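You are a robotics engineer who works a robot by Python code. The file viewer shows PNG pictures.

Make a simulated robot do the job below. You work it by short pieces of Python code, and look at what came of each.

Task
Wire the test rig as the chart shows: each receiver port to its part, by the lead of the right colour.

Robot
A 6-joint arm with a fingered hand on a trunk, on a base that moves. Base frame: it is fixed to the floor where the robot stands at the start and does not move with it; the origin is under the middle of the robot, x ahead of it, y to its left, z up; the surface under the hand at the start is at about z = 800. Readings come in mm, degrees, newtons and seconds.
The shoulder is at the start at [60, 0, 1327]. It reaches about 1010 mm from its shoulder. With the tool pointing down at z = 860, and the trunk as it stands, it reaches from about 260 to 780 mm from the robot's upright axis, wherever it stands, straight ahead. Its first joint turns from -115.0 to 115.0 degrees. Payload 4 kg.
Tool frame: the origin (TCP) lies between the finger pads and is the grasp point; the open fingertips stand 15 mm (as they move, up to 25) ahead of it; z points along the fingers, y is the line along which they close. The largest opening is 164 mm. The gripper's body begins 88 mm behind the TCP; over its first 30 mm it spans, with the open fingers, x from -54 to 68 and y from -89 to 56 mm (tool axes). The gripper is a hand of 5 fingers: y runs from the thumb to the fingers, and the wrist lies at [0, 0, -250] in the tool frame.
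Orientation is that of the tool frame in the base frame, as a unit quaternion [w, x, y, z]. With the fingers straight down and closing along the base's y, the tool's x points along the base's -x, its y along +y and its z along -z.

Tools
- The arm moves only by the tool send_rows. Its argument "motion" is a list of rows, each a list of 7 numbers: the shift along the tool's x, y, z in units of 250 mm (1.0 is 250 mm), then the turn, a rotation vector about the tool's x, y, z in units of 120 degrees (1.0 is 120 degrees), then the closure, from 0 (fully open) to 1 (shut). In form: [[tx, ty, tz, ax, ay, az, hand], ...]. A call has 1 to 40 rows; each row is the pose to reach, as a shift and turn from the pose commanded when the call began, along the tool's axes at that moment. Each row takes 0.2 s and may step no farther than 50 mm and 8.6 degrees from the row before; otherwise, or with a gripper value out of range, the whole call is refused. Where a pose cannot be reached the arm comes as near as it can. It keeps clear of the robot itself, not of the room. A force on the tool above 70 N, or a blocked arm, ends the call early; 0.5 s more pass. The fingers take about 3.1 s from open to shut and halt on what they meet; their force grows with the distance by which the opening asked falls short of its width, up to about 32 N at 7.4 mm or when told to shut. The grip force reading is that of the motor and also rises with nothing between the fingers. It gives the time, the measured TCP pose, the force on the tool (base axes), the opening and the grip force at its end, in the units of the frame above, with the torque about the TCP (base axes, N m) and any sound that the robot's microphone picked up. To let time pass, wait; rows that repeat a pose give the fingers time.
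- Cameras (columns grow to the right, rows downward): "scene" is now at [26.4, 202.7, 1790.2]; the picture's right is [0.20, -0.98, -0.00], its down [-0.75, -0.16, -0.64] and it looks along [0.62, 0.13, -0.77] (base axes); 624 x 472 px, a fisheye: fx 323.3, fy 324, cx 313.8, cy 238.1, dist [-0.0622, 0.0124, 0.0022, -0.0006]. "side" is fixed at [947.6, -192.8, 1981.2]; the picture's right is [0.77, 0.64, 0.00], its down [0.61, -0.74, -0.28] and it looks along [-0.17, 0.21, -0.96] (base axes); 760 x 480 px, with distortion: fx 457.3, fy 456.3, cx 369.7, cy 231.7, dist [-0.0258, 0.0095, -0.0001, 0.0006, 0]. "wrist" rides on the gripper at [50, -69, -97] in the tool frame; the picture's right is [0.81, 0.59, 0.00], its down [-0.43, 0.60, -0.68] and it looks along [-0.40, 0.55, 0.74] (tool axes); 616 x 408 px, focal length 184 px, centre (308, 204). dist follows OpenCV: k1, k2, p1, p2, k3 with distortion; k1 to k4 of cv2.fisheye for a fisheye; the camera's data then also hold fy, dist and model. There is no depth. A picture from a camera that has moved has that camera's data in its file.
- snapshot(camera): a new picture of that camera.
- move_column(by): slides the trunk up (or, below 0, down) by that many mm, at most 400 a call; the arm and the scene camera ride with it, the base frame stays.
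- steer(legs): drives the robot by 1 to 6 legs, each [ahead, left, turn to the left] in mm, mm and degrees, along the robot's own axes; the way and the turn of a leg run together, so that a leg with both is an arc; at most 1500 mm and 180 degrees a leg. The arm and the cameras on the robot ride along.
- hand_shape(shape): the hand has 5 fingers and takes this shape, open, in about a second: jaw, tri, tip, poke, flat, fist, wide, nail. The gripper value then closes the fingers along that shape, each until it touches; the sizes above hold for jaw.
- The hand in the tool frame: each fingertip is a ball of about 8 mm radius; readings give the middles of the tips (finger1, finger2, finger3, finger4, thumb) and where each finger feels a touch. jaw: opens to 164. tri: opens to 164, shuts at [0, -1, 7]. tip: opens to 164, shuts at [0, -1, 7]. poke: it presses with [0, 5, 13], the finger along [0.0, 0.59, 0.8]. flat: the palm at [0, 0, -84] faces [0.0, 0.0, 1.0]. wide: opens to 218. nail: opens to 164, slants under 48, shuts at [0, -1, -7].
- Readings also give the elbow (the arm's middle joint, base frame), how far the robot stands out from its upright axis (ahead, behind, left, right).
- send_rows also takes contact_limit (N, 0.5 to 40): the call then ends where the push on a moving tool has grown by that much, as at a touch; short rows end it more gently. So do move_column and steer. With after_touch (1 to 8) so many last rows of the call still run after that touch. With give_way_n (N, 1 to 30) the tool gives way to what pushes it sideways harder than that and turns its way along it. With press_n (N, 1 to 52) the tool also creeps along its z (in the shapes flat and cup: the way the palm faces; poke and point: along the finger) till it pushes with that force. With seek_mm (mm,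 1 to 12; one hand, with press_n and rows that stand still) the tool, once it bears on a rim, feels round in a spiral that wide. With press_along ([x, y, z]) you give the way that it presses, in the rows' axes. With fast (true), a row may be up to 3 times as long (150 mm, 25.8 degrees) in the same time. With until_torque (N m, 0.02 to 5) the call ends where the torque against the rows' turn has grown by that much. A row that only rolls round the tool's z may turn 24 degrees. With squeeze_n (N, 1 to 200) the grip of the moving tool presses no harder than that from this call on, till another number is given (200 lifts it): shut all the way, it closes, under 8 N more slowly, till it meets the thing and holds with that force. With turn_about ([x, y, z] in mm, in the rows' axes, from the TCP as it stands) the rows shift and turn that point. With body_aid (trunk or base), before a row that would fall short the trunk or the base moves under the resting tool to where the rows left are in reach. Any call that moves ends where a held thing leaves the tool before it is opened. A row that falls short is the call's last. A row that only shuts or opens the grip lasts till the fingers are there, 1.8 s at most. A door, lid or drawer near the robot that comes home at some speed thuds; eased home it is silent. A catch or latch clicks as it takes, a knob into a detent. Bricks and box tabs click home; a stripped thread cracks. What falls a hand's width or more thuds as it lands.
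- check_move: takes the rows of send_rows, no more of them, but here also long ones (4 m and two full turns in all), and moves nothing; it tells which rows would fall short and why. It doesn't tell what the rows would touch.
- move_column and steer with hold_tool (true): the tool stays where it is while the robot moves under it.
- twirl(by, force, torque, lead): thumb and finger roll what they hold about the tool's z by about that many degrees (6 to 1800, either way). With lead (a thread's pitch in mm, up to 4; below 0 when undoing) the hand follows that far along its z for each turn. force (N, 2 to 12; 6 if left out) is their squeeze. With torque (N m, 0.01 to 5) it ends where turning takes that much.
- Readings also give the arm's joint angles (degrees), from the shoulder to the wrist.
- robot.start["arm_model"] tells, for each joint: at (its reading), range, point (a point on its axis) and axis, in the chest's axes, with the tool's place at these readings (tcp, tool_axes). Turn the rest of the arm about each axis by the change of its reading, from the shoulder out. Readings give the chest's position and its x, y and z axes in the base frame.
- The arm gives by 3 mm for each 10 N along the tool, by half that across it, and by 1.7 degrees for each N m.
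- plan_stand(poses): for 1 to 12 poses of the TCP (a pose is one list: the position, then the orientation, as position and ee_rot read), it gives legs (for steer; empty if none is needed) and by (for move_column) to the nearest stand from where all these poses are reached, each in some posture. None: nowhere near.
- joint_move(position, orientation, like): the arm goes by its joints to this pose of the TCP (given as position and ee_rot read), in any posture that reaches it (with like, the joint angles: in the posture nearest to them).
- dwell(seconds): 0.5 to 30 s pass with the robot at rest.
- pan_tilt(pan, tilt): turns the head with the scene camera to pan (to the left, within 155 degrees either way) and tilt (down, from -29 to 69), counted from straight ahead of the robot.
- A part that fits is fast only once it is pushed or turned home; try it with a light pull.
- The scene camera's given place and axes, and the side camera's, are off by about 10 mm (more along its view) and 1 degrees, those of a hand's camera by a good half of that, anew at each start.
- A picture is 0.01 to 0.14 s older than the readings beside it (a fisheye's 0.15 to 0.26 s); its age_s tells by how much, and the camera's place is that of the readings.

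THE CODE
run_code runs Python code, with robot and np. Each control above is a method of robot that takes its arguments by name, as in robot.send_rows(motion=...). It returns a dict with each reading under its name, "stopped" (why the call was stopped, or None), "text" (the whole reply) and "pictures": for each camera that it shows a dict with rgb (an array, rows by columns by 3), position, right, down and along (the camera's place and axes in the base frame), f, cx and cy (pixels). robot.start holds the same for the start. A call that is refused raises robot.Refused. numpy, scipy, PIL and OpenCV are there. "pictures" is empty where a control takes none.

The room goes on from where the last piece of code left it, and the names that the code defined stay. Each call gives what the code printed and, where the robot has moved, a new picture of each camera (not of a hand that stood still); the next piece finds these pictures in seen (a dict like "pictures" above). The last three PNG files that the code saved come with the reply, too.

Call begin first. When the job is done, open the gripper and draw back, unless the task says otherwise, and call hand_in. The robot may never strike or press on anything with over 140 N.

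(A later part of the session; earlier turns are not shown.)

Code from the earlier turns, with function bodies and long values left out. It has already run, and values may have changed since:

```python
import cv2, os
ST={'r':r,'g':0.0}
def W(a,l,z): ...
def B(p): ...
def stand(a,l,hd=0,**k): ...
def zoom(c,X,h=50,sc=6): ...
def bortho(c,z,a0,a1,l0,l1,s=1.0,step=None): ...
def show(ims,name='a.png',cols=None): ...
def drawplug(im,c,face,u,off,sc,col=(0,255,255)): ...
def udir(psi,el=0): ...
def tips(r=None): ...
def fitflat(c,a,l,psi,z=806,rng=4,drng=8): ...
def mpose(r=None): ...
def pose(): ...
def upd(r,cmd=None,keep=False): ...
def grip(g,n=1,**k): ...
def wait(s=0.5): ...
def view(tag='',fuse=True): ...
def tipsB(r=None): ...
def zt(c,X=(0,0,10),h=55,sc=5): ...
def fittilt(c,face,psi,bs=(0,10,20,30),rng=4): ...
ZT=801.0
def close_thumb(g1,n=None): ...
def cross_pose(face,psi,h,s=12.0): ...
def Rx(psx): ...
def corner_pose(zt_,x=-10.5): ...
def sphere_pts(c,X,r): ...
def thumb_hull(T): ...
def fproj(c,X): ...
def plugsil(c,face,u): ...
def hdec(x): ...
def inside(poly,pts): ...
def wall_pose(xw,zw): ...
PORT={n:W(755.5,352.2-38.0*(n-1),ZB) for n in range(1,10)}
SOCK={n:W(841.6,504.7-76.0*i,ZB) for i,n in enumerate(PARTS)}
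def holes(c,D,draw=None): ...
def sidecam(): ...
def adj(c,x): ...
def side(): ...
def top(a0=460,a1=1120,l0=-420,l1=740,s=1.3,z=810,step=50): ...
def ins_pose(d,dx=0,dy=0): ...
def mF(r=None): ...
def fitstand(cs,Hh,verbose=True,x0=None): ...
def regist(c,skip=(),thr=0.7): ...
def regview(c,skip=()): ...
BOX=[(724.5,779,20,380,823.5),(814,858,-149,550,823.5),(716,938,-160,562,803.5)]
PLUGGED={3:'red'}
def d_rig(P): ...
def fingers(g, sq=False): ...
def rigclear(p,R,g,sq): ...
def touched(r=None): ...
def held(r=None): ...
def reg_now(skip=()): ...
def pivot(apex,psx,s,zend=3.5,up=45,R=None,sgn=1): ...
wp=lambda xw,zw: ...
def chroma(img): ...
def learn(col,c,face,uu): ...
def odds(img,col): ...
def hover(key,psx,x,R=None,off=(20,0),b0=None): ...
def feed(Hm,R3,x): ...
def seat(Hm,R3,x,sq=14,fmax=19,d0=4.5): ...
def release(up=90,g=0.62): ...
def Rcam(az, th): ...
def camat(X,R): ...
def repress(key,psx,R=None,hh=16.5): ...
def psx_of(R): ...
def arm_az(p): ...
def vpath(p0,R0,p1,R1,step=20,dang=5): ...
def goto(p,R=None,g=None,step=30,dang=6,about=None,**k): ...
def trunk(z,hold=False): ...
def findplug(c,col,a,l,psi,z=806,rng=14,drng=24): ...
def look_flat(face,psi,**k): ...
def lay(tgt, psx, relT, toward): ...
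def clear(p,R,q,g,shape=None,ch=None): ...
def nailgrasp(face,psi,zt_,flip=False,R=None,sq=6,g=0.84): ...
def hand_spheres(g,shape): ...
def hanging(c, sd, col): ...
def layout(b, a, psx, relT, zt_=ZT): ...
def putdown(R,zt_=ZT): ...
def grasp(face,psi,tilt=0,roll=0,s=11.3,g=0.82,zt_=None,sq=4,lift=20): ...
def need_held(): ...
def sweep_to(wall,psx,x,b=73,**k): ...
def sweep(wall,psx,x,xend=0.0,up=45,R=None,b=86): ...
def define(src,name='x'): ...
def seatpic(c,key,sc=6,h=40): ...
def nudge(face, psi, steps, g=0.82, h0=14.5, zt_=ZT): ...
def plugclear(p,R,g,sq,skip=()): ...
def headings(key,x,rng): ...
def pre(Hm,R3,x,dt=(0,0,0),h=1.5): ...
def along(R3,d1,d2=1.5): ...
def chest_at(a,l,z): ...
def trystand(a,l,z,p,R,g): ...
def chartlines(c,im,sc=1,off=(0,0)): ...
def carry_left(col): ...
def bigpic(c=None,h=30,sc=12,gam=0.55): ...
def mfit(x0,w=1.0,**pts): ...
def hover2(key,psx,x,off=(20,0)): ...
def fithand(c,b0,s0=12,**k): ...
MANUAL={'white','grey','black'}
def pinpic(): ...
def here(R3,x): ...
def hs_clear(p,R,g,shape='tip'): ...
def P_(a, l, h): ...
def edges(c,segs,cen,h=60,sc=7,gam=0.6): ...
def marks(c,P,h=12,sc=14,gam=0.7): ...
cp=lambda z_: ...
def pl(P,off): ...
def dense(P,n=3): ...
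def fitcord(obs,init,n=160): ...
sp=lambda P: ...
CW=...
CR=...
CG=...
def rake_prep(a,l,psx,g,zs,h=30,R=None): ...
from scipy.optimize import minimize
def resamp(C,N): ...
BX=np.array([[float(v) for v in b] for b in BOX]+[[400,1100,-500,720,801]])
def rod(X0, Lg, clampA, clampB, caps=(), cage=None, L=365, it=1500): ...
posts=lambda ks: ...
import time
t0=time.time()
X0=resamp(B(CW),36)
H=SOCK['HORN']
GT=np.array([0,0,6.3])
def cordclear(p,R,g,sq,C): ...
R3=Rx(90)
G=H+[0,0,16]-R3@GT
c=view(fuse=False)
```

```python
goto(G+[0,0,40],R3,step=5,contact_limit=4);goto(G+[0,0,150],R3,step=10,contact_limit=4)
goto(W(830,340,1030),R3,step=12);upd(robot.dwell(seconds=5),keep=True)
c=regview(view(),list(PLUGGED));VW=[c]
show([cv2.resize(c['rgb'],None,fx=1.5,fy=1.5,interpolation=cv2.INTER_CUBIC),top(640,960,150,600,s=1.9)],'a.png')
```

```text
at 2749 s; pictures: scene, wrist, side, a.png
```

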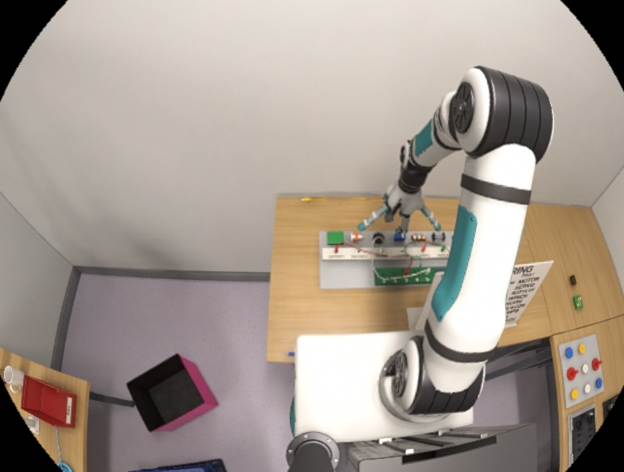

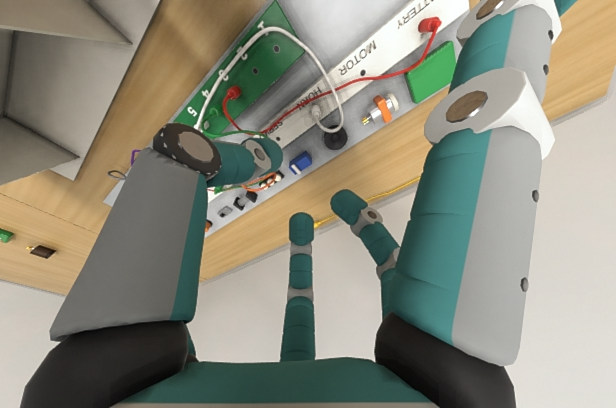

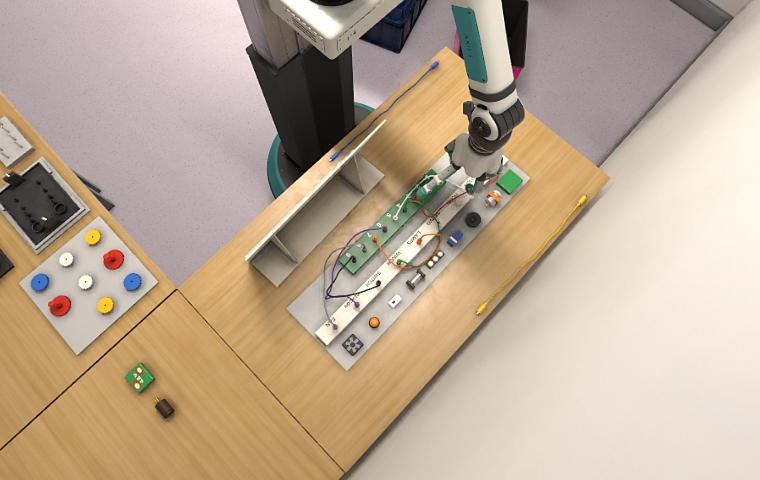

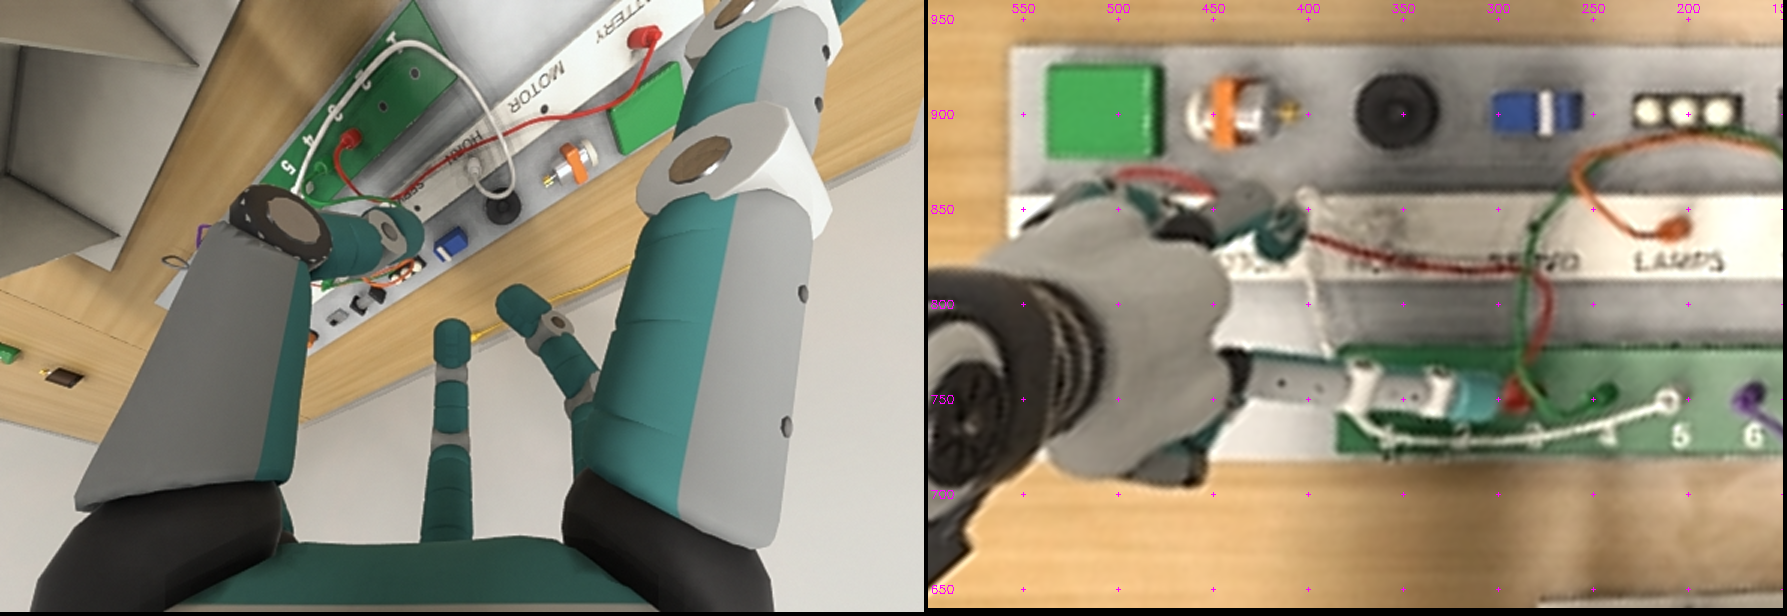

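```python
ST['col']='yellow';R=Rx(90)
goto(W(990,400,960),R,step=15)
for g in (0.6,0.45,0.3,0.15):
    grip(g,3,squeeze_n=200);print(g,np.array(ST['r']['fingertips'])[[1,2,4]].tolist())
goto(W(1005,400,850),R,step=10,g=0.15);wait();c=view()
show([bortho(c,802.6,1020,1120,280,520,5,10)],'a.png')
```

```text
0.6 [[23.7, 33.5, 6.0], [-24.1, 32.3, 7.1], [-0.3, -41.7, 6.7]]
0.45 [[31.5, 42.1, 7.0], [-31.4, 42.5, 7.6], [-0.1, -53.3, 6.7]]
0.3 [[38.4, 52.5, 7.3], [-38.3, 52.0, 7.2], [0.2, -66.6, 7.1]]
0.15 [[46.4, 61.6, 6.2], [-44.4, 61.6, 6.9], [0.1, -78.4, 7.2]]
at 2762 s; pictures: scene, wrist, side, a.png
```

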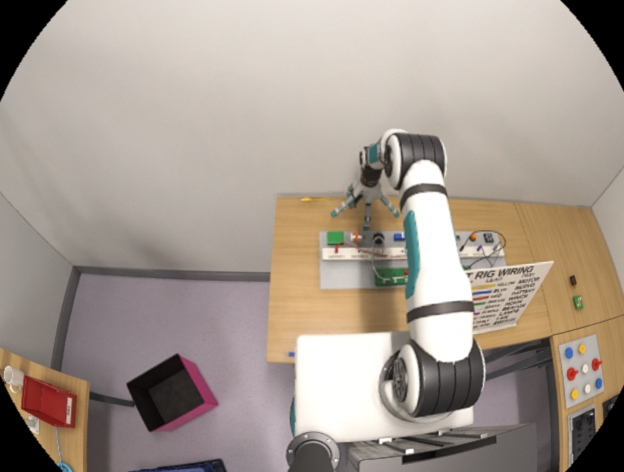

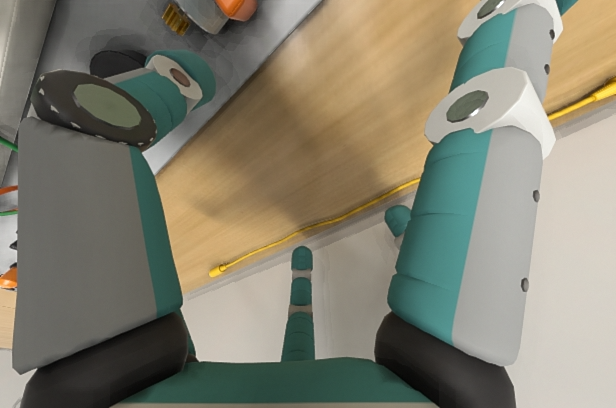

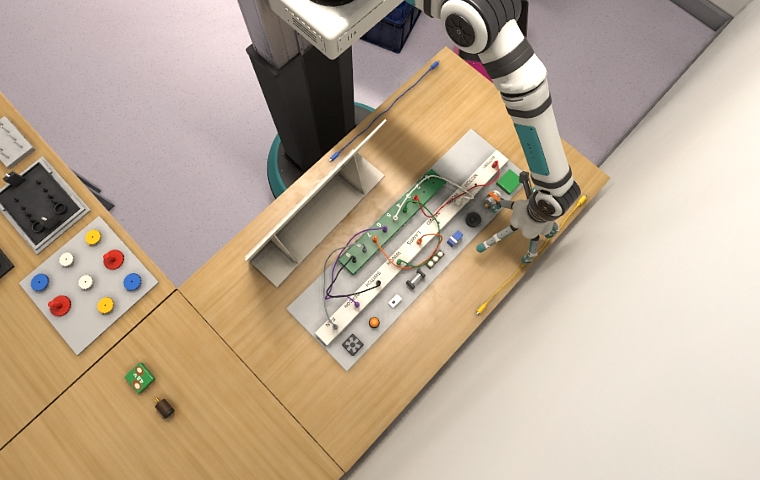

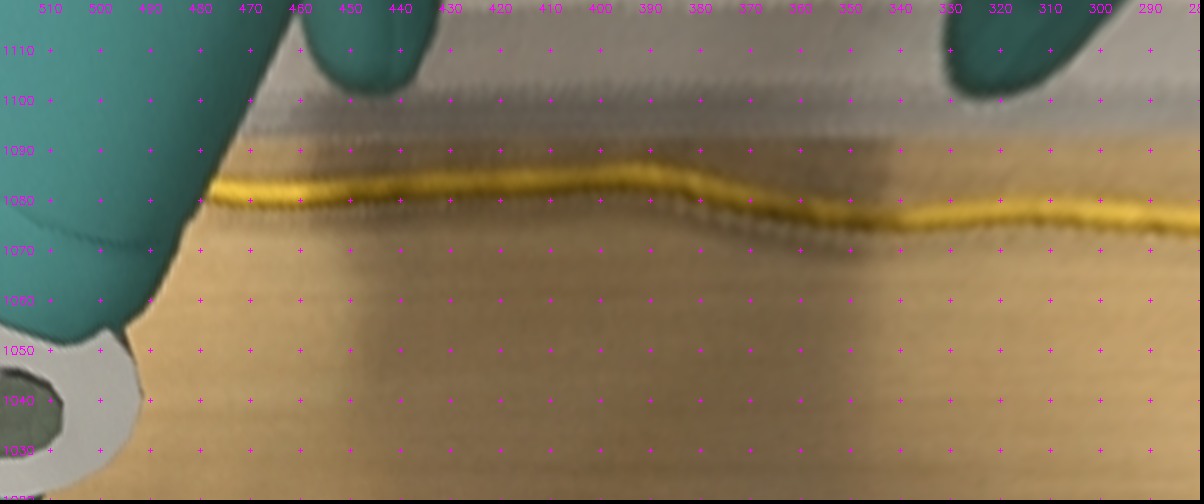

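```python
g=0.15;PP,R=rake_prep(0,0,86.5,g,ZT)
ST['minc']=(10,-4,-10)
print(clear(PP(1087,400,9),R,np.array(ST['r']['joint angles'],float),g),rigclear(PP(1087,400,9),R,g,False))
goto(PP(1080,400,48),R,step=6);goto(PP(1083,400,22),R,step=4,contact_limit=3);goto(PP(1087.5,400,18),R,step=1.5,contact_limit=3);wait();print(mF())
goto(PP(1087.5,400,12.5),R,step=1.5,contact_limit=3);wait();print(tipsB()[[1,2,4]],mF())
c=view(fuse=False);show([bortho(c,802.6,1020,1120,280,520,5,10)],'a.png')
```

```text
[228.2  -0.4   1.5] [ 0.  16.5]
[ 0.2 -0.   0. ]
[[1090.6  444.1  813. ]
 [1085.6  353.4  812.6]
 [ 948.2  405.4  812.5]] [ 0.4 -0.2  0.2]
at 2769 s; pictures: scene, wrist, side, a.png
```

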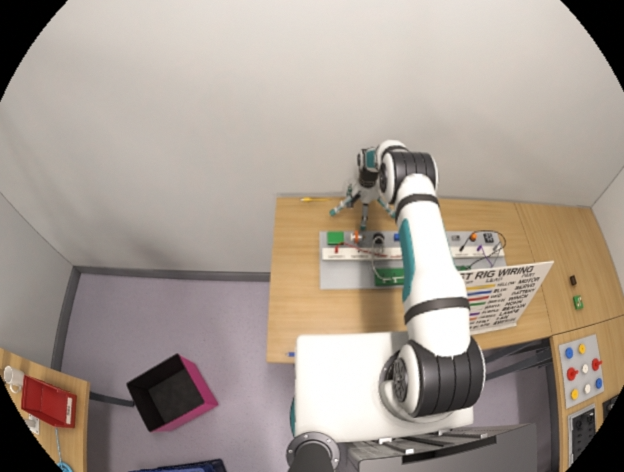

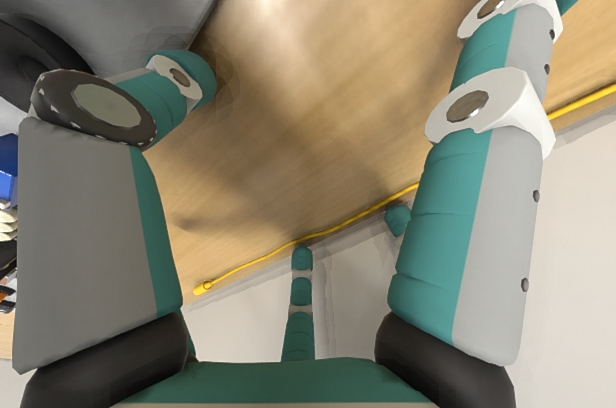

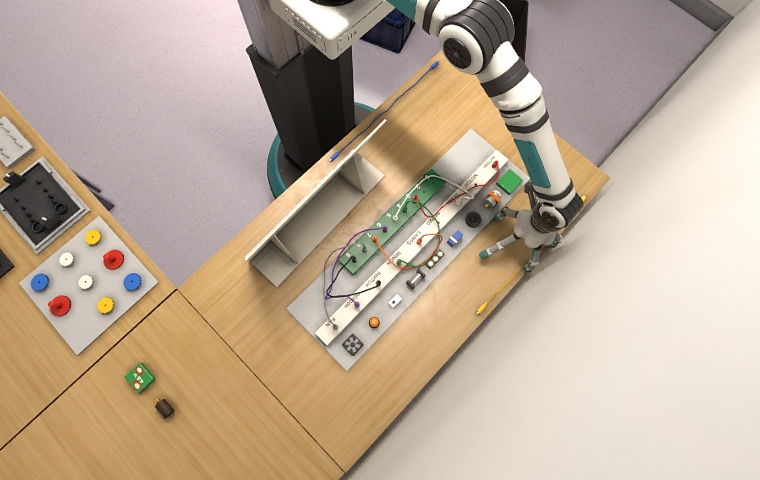

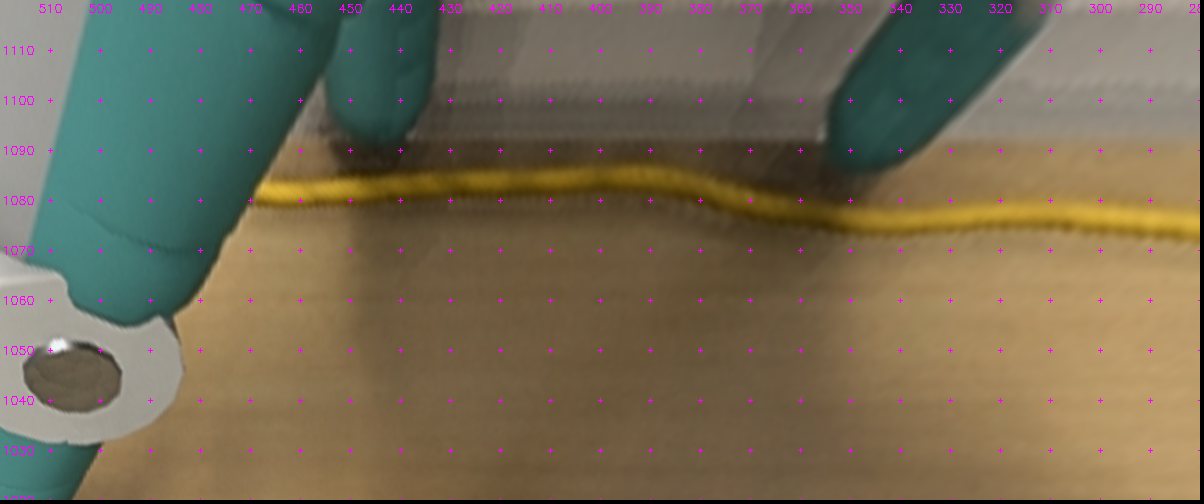

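```python
r=goto(PP(1087.5,400,6),R,step=0.8,contact_limit=2.0);wait();print(tipsB()[[1,2,4],2],mF())
for i in range(4):
    if mF()[2]>0.8: break
    p,_=pose();goto(p-[0,0,0.6],R,step=1);wait();print(tipsB()[[1,2,4],2],mF())
def rake_close(g0,g1,n):
    p,R=pose();rows=[];dy=-(g1-g0)*82.5
    for i in range(1,n+1): rows.append([0,dy*i/n/250,0,0,0,0,g0+(g1-g0)*i/n])
    r=robot.send_rows(motion=rows+[rows[-1]],contact_limit=6);upd(r,cmd=(p+R@np.array([0,dy,0]),R));ST['g']=g1;print(r['stopped'],tipsB()[[1,2,4]],r['wrist_force'])
rake_close(0.15,0.35,10)
show([top(900,1120,100,700,s=2.2,z=804)],'a.png')
```

```text
STOPPED stopped in row 9: the force on the tool changed by as much as was aske
[806.6 806.3 807. ] [-0.2 -0.1  0.5]
[807.9 806.8 807. ] [-0.4  0.   0.5]
[808.5 807.4 807.6] [0.3 0.  0.4]
[807.3 809.  807.2] [-1.3  0.5  4.4]
None [[1052.9  429.3  811.2]
 [1052.5  370.4  809.3]
 [ 962.2  407.2  808.8]] [0.7, -0.4, 2.9]
at 2777 s; pictures: scene, wrist, side, a.png
```

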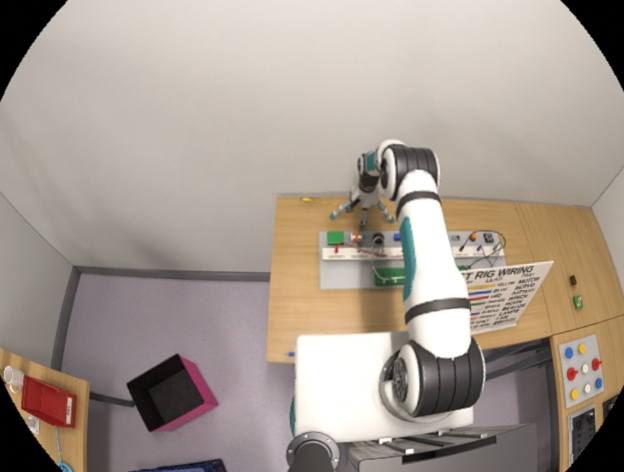

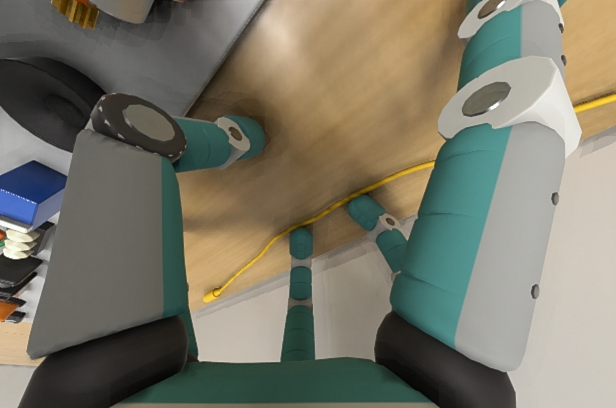

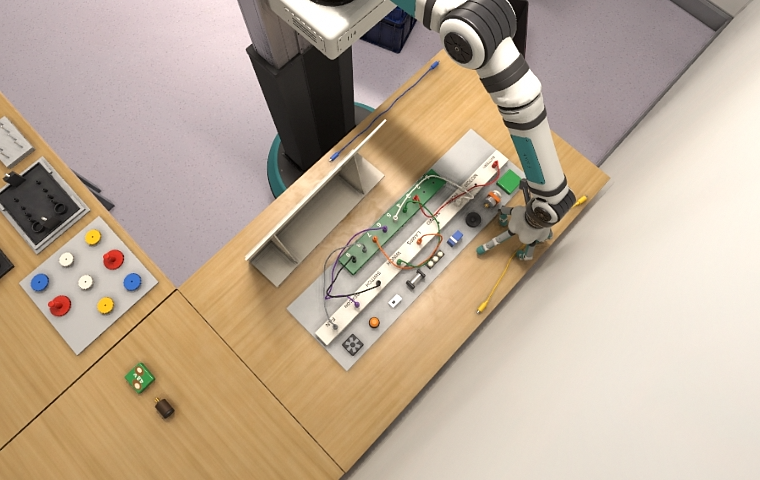

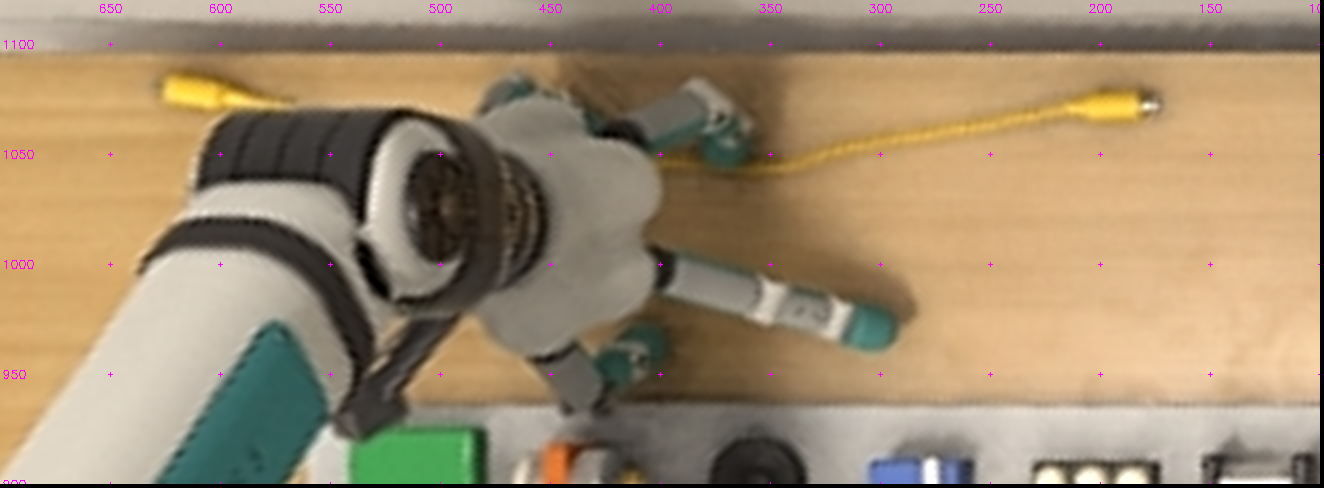

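```python
print(ST['r']['fingertips'],ST['r']['finger_gap'])
p,R=pose();goto(p+[0,0,0.6],R,step=1)
def rake2(g1,dy,n):
    g0=ST['g'];p,R=pose();rows=[[0,dy*i/n/250,0,0,0,0,g0+(g1-g0)*i/n] for i in range(1,n+1)]
    r=robot.send_rows(motion=rows+[rows[-1]],contact_limit=6);upd(r,cmd=(p+R@np.array([0,dy,0]),R));ST['g']=g1;print(r['stopped'],tipsB()[[1,2,4]],r['wrist_force'],r['finger_gap'])
rake2(0.65,-22,12)
show([top(900,1120,100,700,s=2.2,z=804)],'a.png')
```

```text
[[108.0, -35.0, -7.7], [28.1, 39.1, 4.4], [-30.7, 42.4, 6.0], [-109.2, -35.1, -6.0], [0.4, -50.0, 6.1]] 86.2
stopped in row 13: the held thing left the tool; the commanded pose is now the measured one [[1016.5  424.6  809.9]
 [1010.9  385.9  811. ]
 [ 951.9  407.5  809.6]] [-0.5, 1.3, 6.9] 52.4
at 2782 s; pictures: scene, wrist, side, a.png
```

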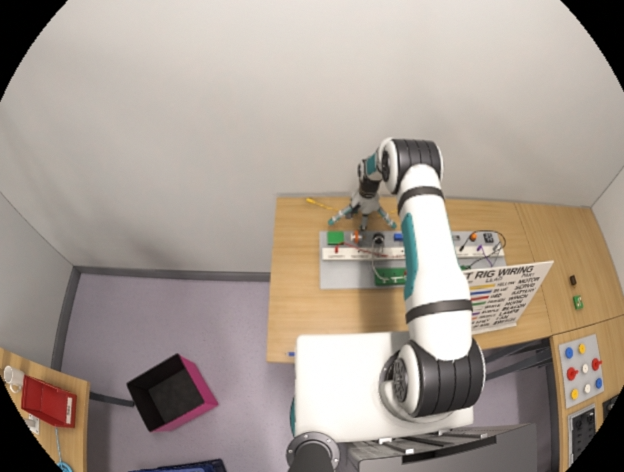

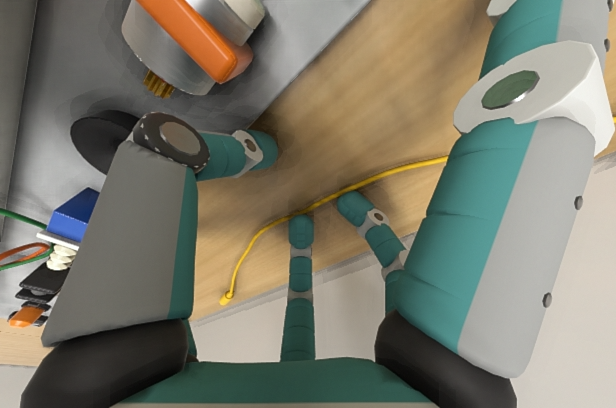

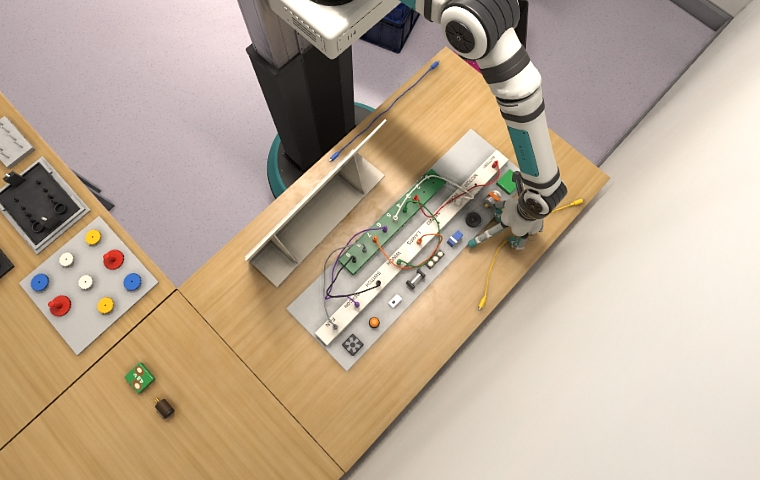

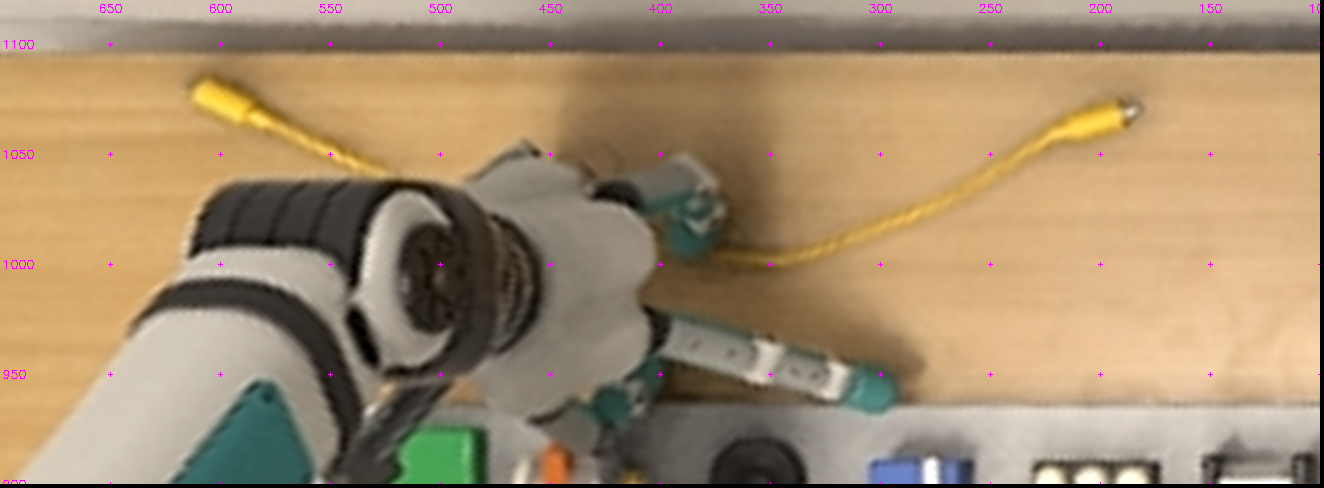

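```python
p,R=pose();goto(p+[0,0,4],R,step=2);goto(p+[0,0,60],R,step=8)
goto(W(960,470,920),R,step=12,g=0.3)
stand(300,470)
goto(W(1010,590,852),Rx(80),step=10,g=0.3);wait();c=view()
face,psi,sc=fitflat(c,1079,610,66,rng=8,drng=16);print(B(face),psi,sc)
im,off=zoom(c,face-10*udir(psi),42,5);drawplug(im,c,face,udir(psi),off,5)
show([im,bortho(c,803,1000,1120,480,660,4,10),top(900,1120,100,700,s=1.9,z=804)],'a.png',cols=2)
```

```text
STOPPED stopped in row 1: the held thing left the tool; the commanded pose is 
stand [300. 473.] 0.40000000000000036 None
[1076.   606.8  806. ] 62.8952740735415 0.21070992299795738
at 2795 s; pictures: scene, wrist, side, a.png
```

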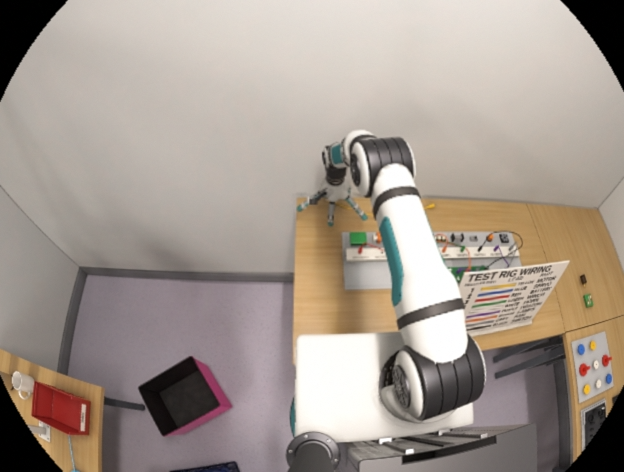

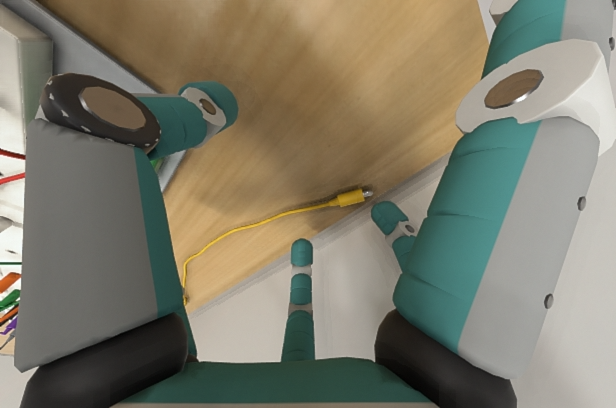

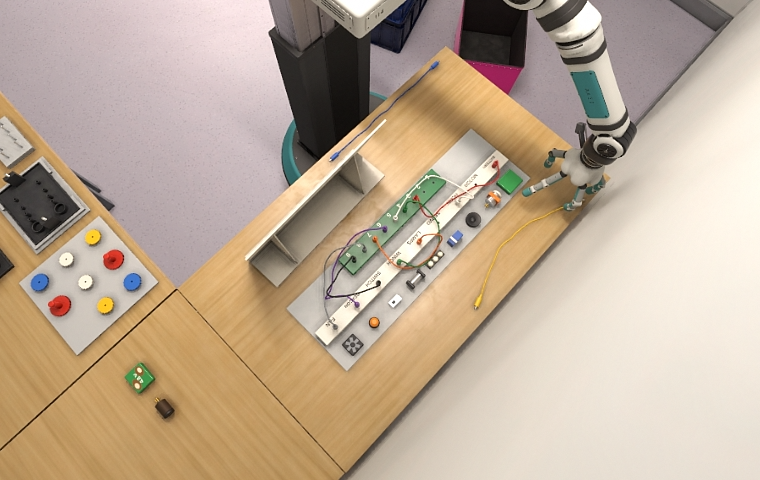

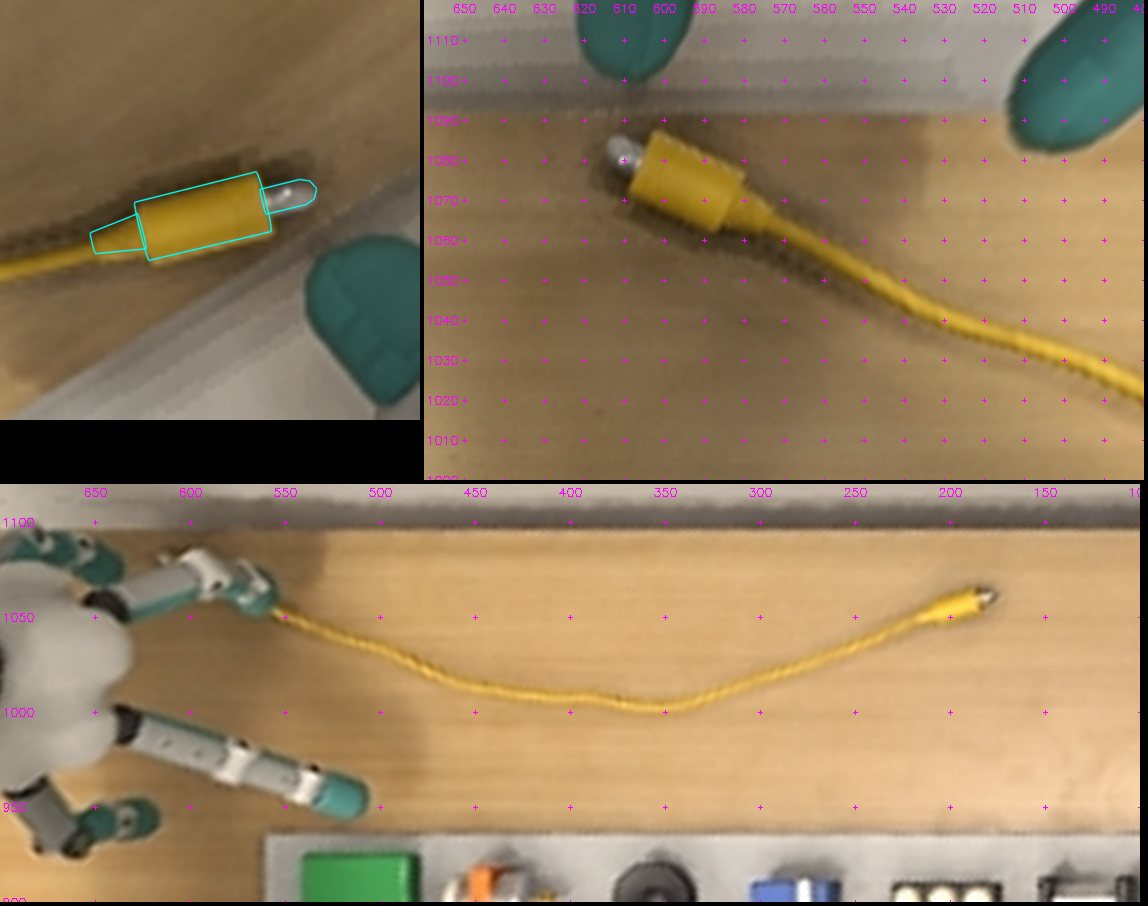

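```python
learn('yellow',c,face,udir(psi))
g=0.3;R=Rx(90);goto(pose()[0],R,g=g);grip(g,2,squeeze_n=200);T=np.array(ST['r']['fingertips']);print(T[[1,2,4]])
PF=lambda a,l,h:W(a,l,ZT+h)-R@T[1]
print(clear(PF(1085,589,9),R,np.array(ST['r']['joint angles'],float),g),rigclear(PF(1085,589,9),R,g,False))
goto(PF(1080,589,36),R,step=6);goto(PF(1085,589,24),R,step=3,contact_limit=3);goto(PF(1085,589,14),R,step=2,contact_limit=3)
r=goto(PF(1085,589,6),R,step=0.8,contact_limit=2.0);wait();print(tipsB()[[1,2,4]],mF())
p,_=pose();goto(p+[0,0,1.0],R,step=1);wait()
c1=view(fuse=False)
def rake3(g1,dx,dy,n):
    g0=ST['g'];p,R=pose();rows=[[dx*i/n/250,dy*i/n/250,0,0,0,0,g0+(g1-g0)*i/n] for i in range(1,n+1)]
    r=robot.send_rows(motion=rows+[rows[-1]],contact_limit=6);upd(r,cmd=(p+R@np.array([dx,dy,0]),R));ST['g']=g1;print(r['stopped'],tipsB()[[1,2,4]],r['wrist_force'],r['finger_gap'])
rake3(0.5,15,-20,12);wait();c2=view(fuse=False)
show([bortho(c1,805,1000,1120,480,660,4,10),bortho(c2,805,1000,1120,480,660,4,10)],'a.png')
```

```text
colour yellow [50. 39. 11.] 114
[[ 36.9  52.9   7.2]
 [-38.6  52.8   7.3]
 [  0.3 -64.7   5.8]]
[316.    0.5   2.2] [ 0.7 17.2]
STOPPED stopped in row 10: the force on the tool changed by as much as was ask
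[[1086.3  587.8  808.7]
 [1086.2  512.3  808.5]
 [ 968.7  551.3  809.9]] [-0.6  0.1  0.9]
None [[1051.3  595.   811.5]
 [1051.1  539.1  812. ]
 [ 963.3  567.1  811.8]] [0.8, -0.1, -0.1] 81.9
at 2813 s; pictures: scene, wrist, side, a.png
```

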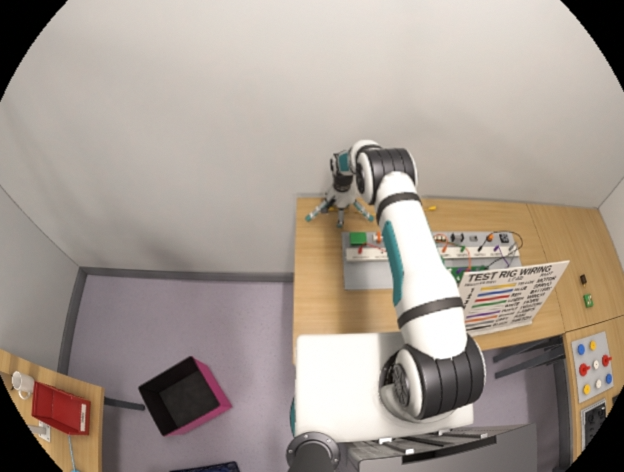

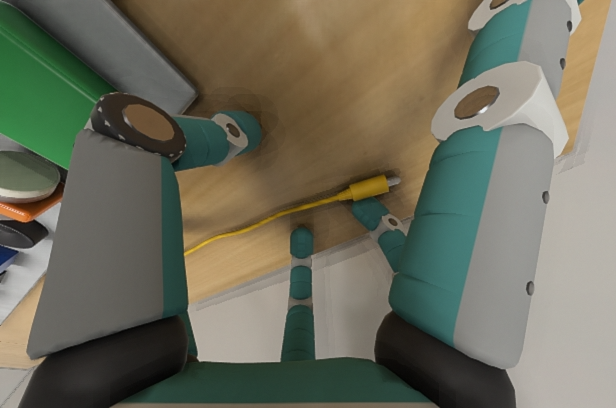

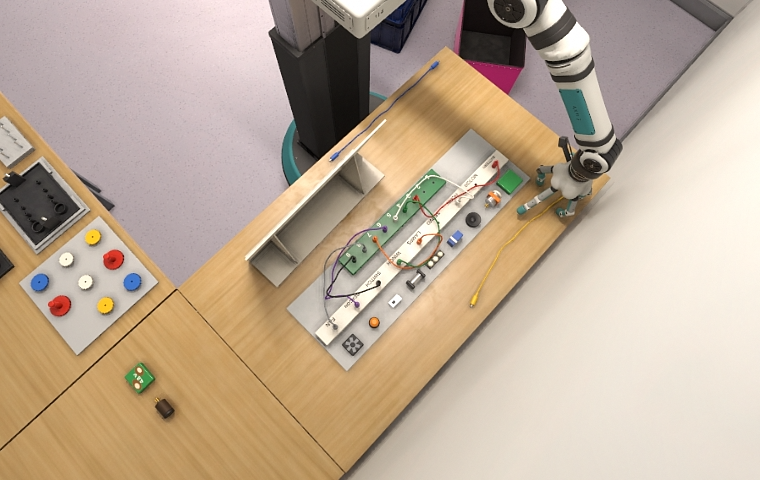

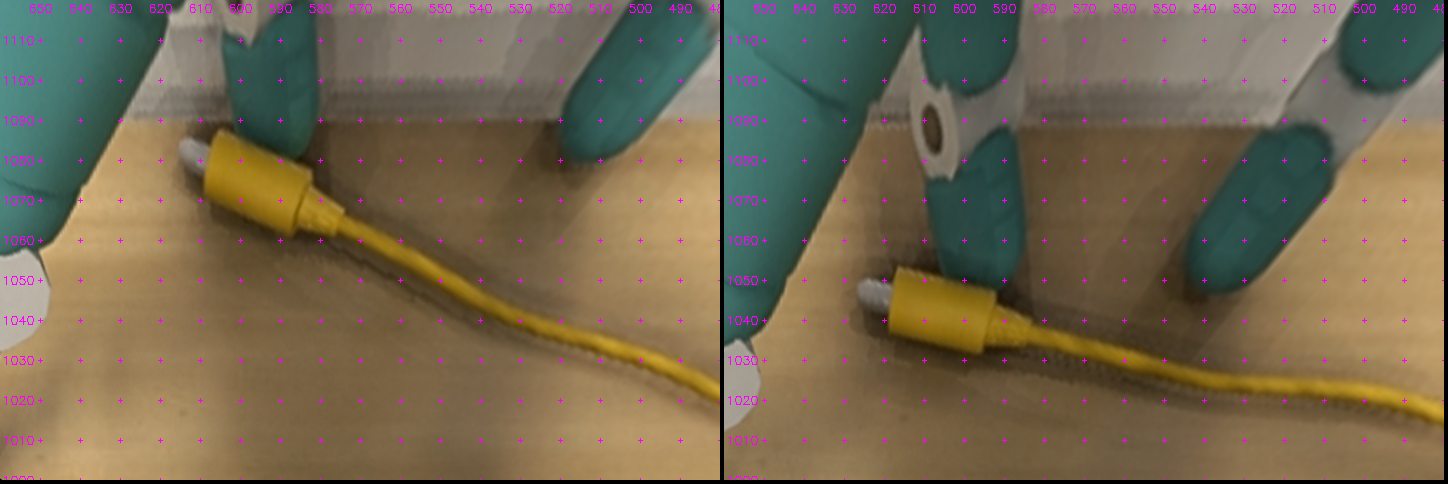

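```python
p,_=pose();goto(p-[0,0,1.2],R,step=1)
rake3(0.68,20,-24,12);wait()
p,_=pose();goto(p+R@np.array([0,2,-4]),R,step=2);goto(p+[0,0,45],R,step=8)
show([top(900,1120,100,700,s=2.2,z=804)],'a.png')
```

```text
None [[1016.   605.9  808.2]
 [1015.6  566.8  807.8]
 [ 954.9  586.5  807.8]] [-0.4, -0.3, 0.1] 52.7
at 2821 s; pictures: scene, wrist, side, a.png
```

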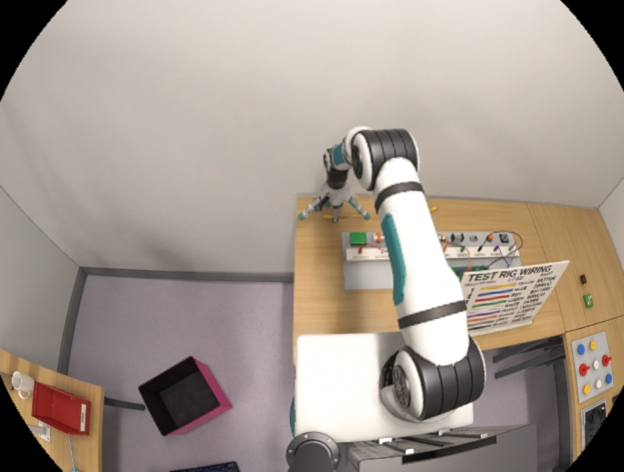

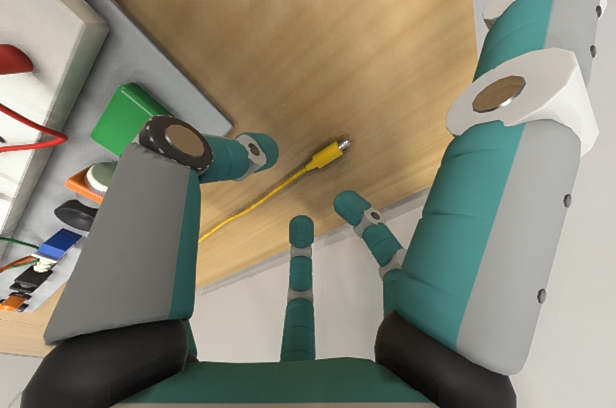

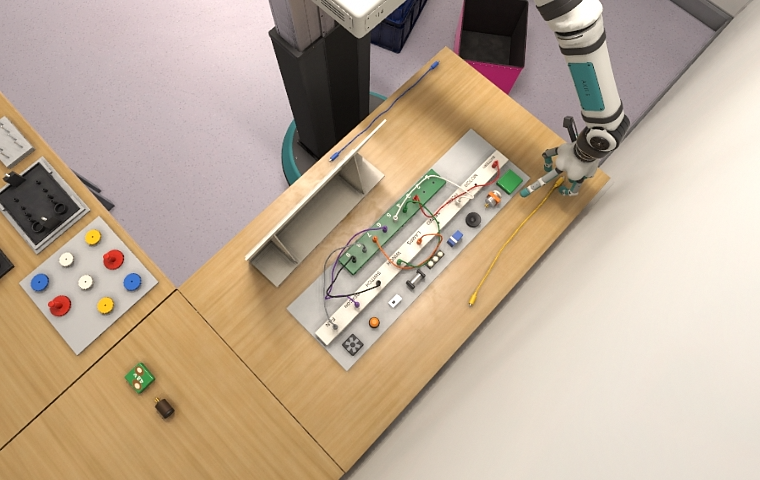

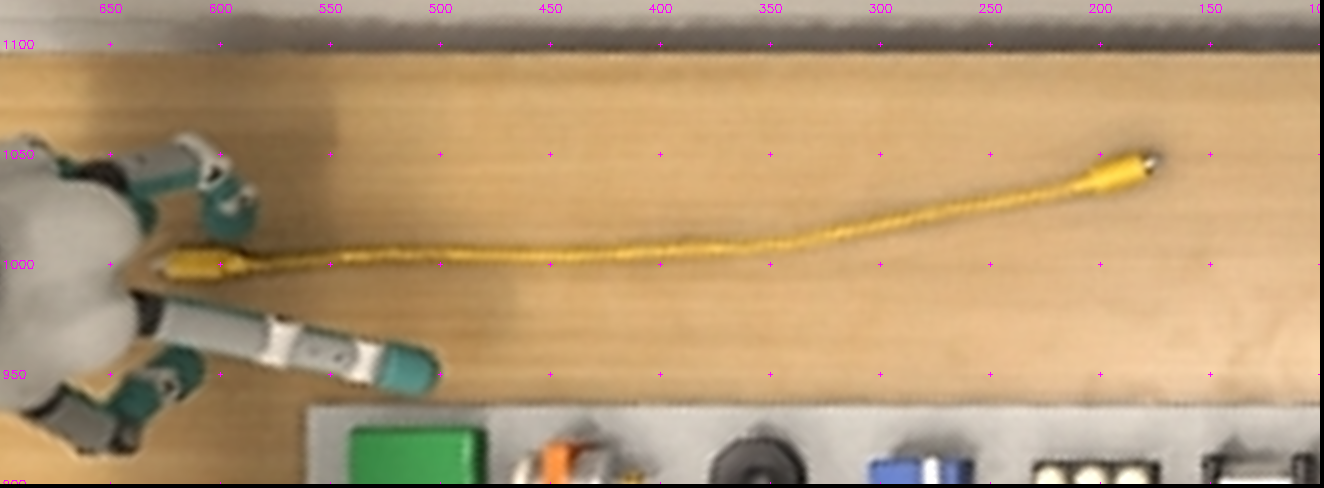

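```python
ST['minc']=None
face,psi,im=look_flat(W(999,622,806),92,rng=6,drng=8)
learn('yellow',view(fuse=False),face,udir(psi))
x,ims=grasp(face,psi,s=12.0,lift=14)
show([im]+ims,'a.png')
```

```text
plug [999.2 618.4 806. ] 87.1 0.207
colour yellow [51. 40.  8.] 105
rig clear [ 0.5 17. ] [0.5 4. ]
STOPPED stopped in row 9: the force on the tool changed by as much as was aske
tips down at [8.3 8.7 8.9]
gap 9.2 ff 4.0 F [0.3, -0.4, -0.4] tips [[97.9, -32.1, 0.3], [8.5, 10.8, 7.4], [-7.9, 11.1, 5.9], [-99.6, -32.3, -0.4], [0.5, -13.7, 7.0]] touch [None, [7.3, 5.0, 8.9], [-7.2, 5.3, 8.4], None, [-0.3, -7.3, 8.5]] stop None
fit [(294, array([ 0.6, -3.2,  5.3, 11.2,  0.4])), (294, array([ 4.5, -1. ,  5.1, 11.6,  0.3])), (294, array([ 6.7,  0.5,  5. , 11.9,  0.2]))] tip [21.1 -2.1 12. ] centre [-0.1 -0.9 11.8]
at 2832 s; pictures: scene, wrist, side, a.png
```

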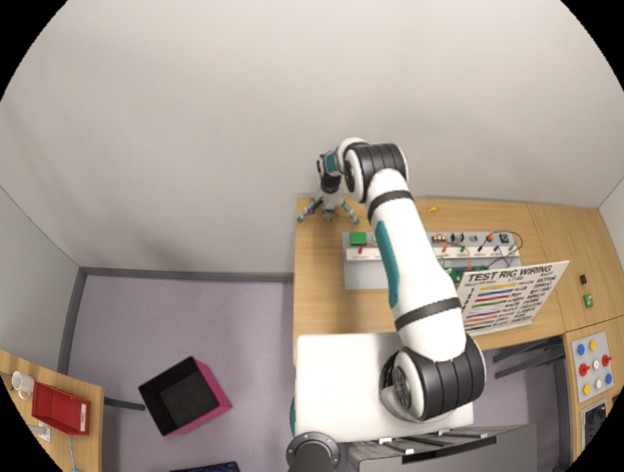

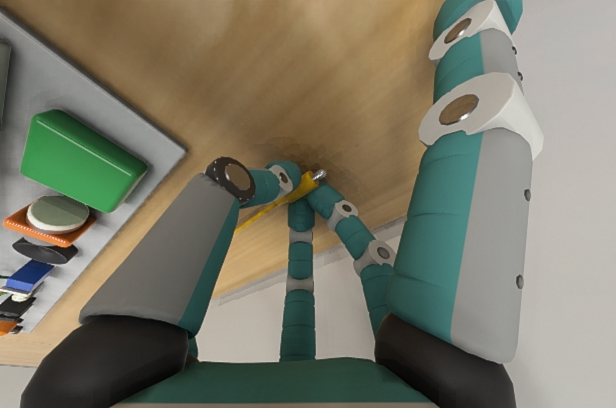

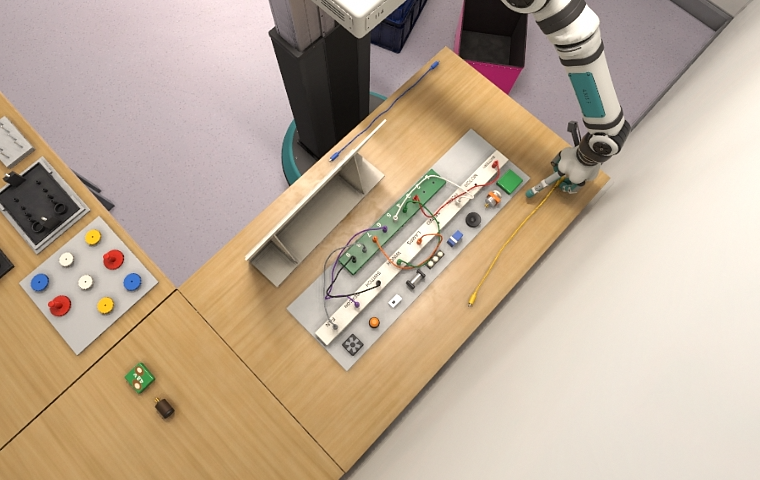

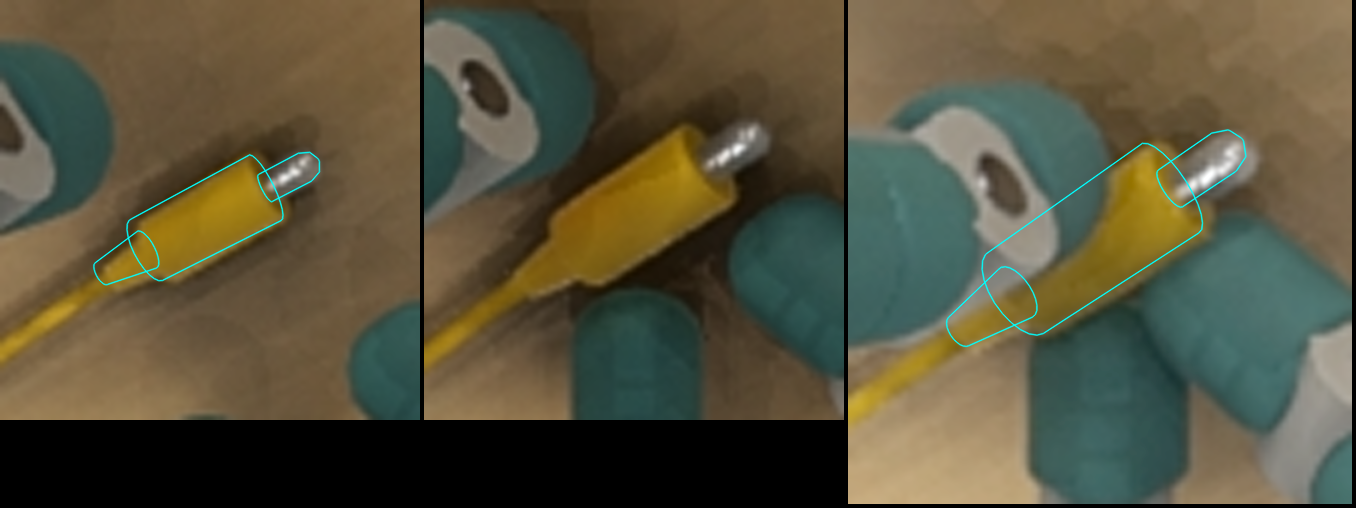

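```python
MANUAL|={'yellow','blue'}
z=pose()[0][2]
goto(W(990,675,z),Rx(95),step=6,dang=3);need_held()
goto(W(930,692,z),Rx(120),step=6,dang=3);need_held()
goto(W(820,692,z),Rx(150),step=6,dang=3);need_held();tips()
show([top(460,1120,100,740,s=1.4,z=804)],'a.png')
```

```text
gap 8.9 ff 4.2 F [0.6, -0.1, 0.2] tips [[97.9, -32.1, 0.3], [8.6, 9.6, 6.7], [-7.4, 10.5, 7.0], [-98.3, -32.6, -0.6], [0.5, -13.7, 7.0]] touch [None, [7.5, 3.9, 9.1], [-8.7, 4.8, 8.7], None, [0.4, -6.5, 9.3]] stop None
at 2841 s; pictures: scene, wrist, side, a.png
```

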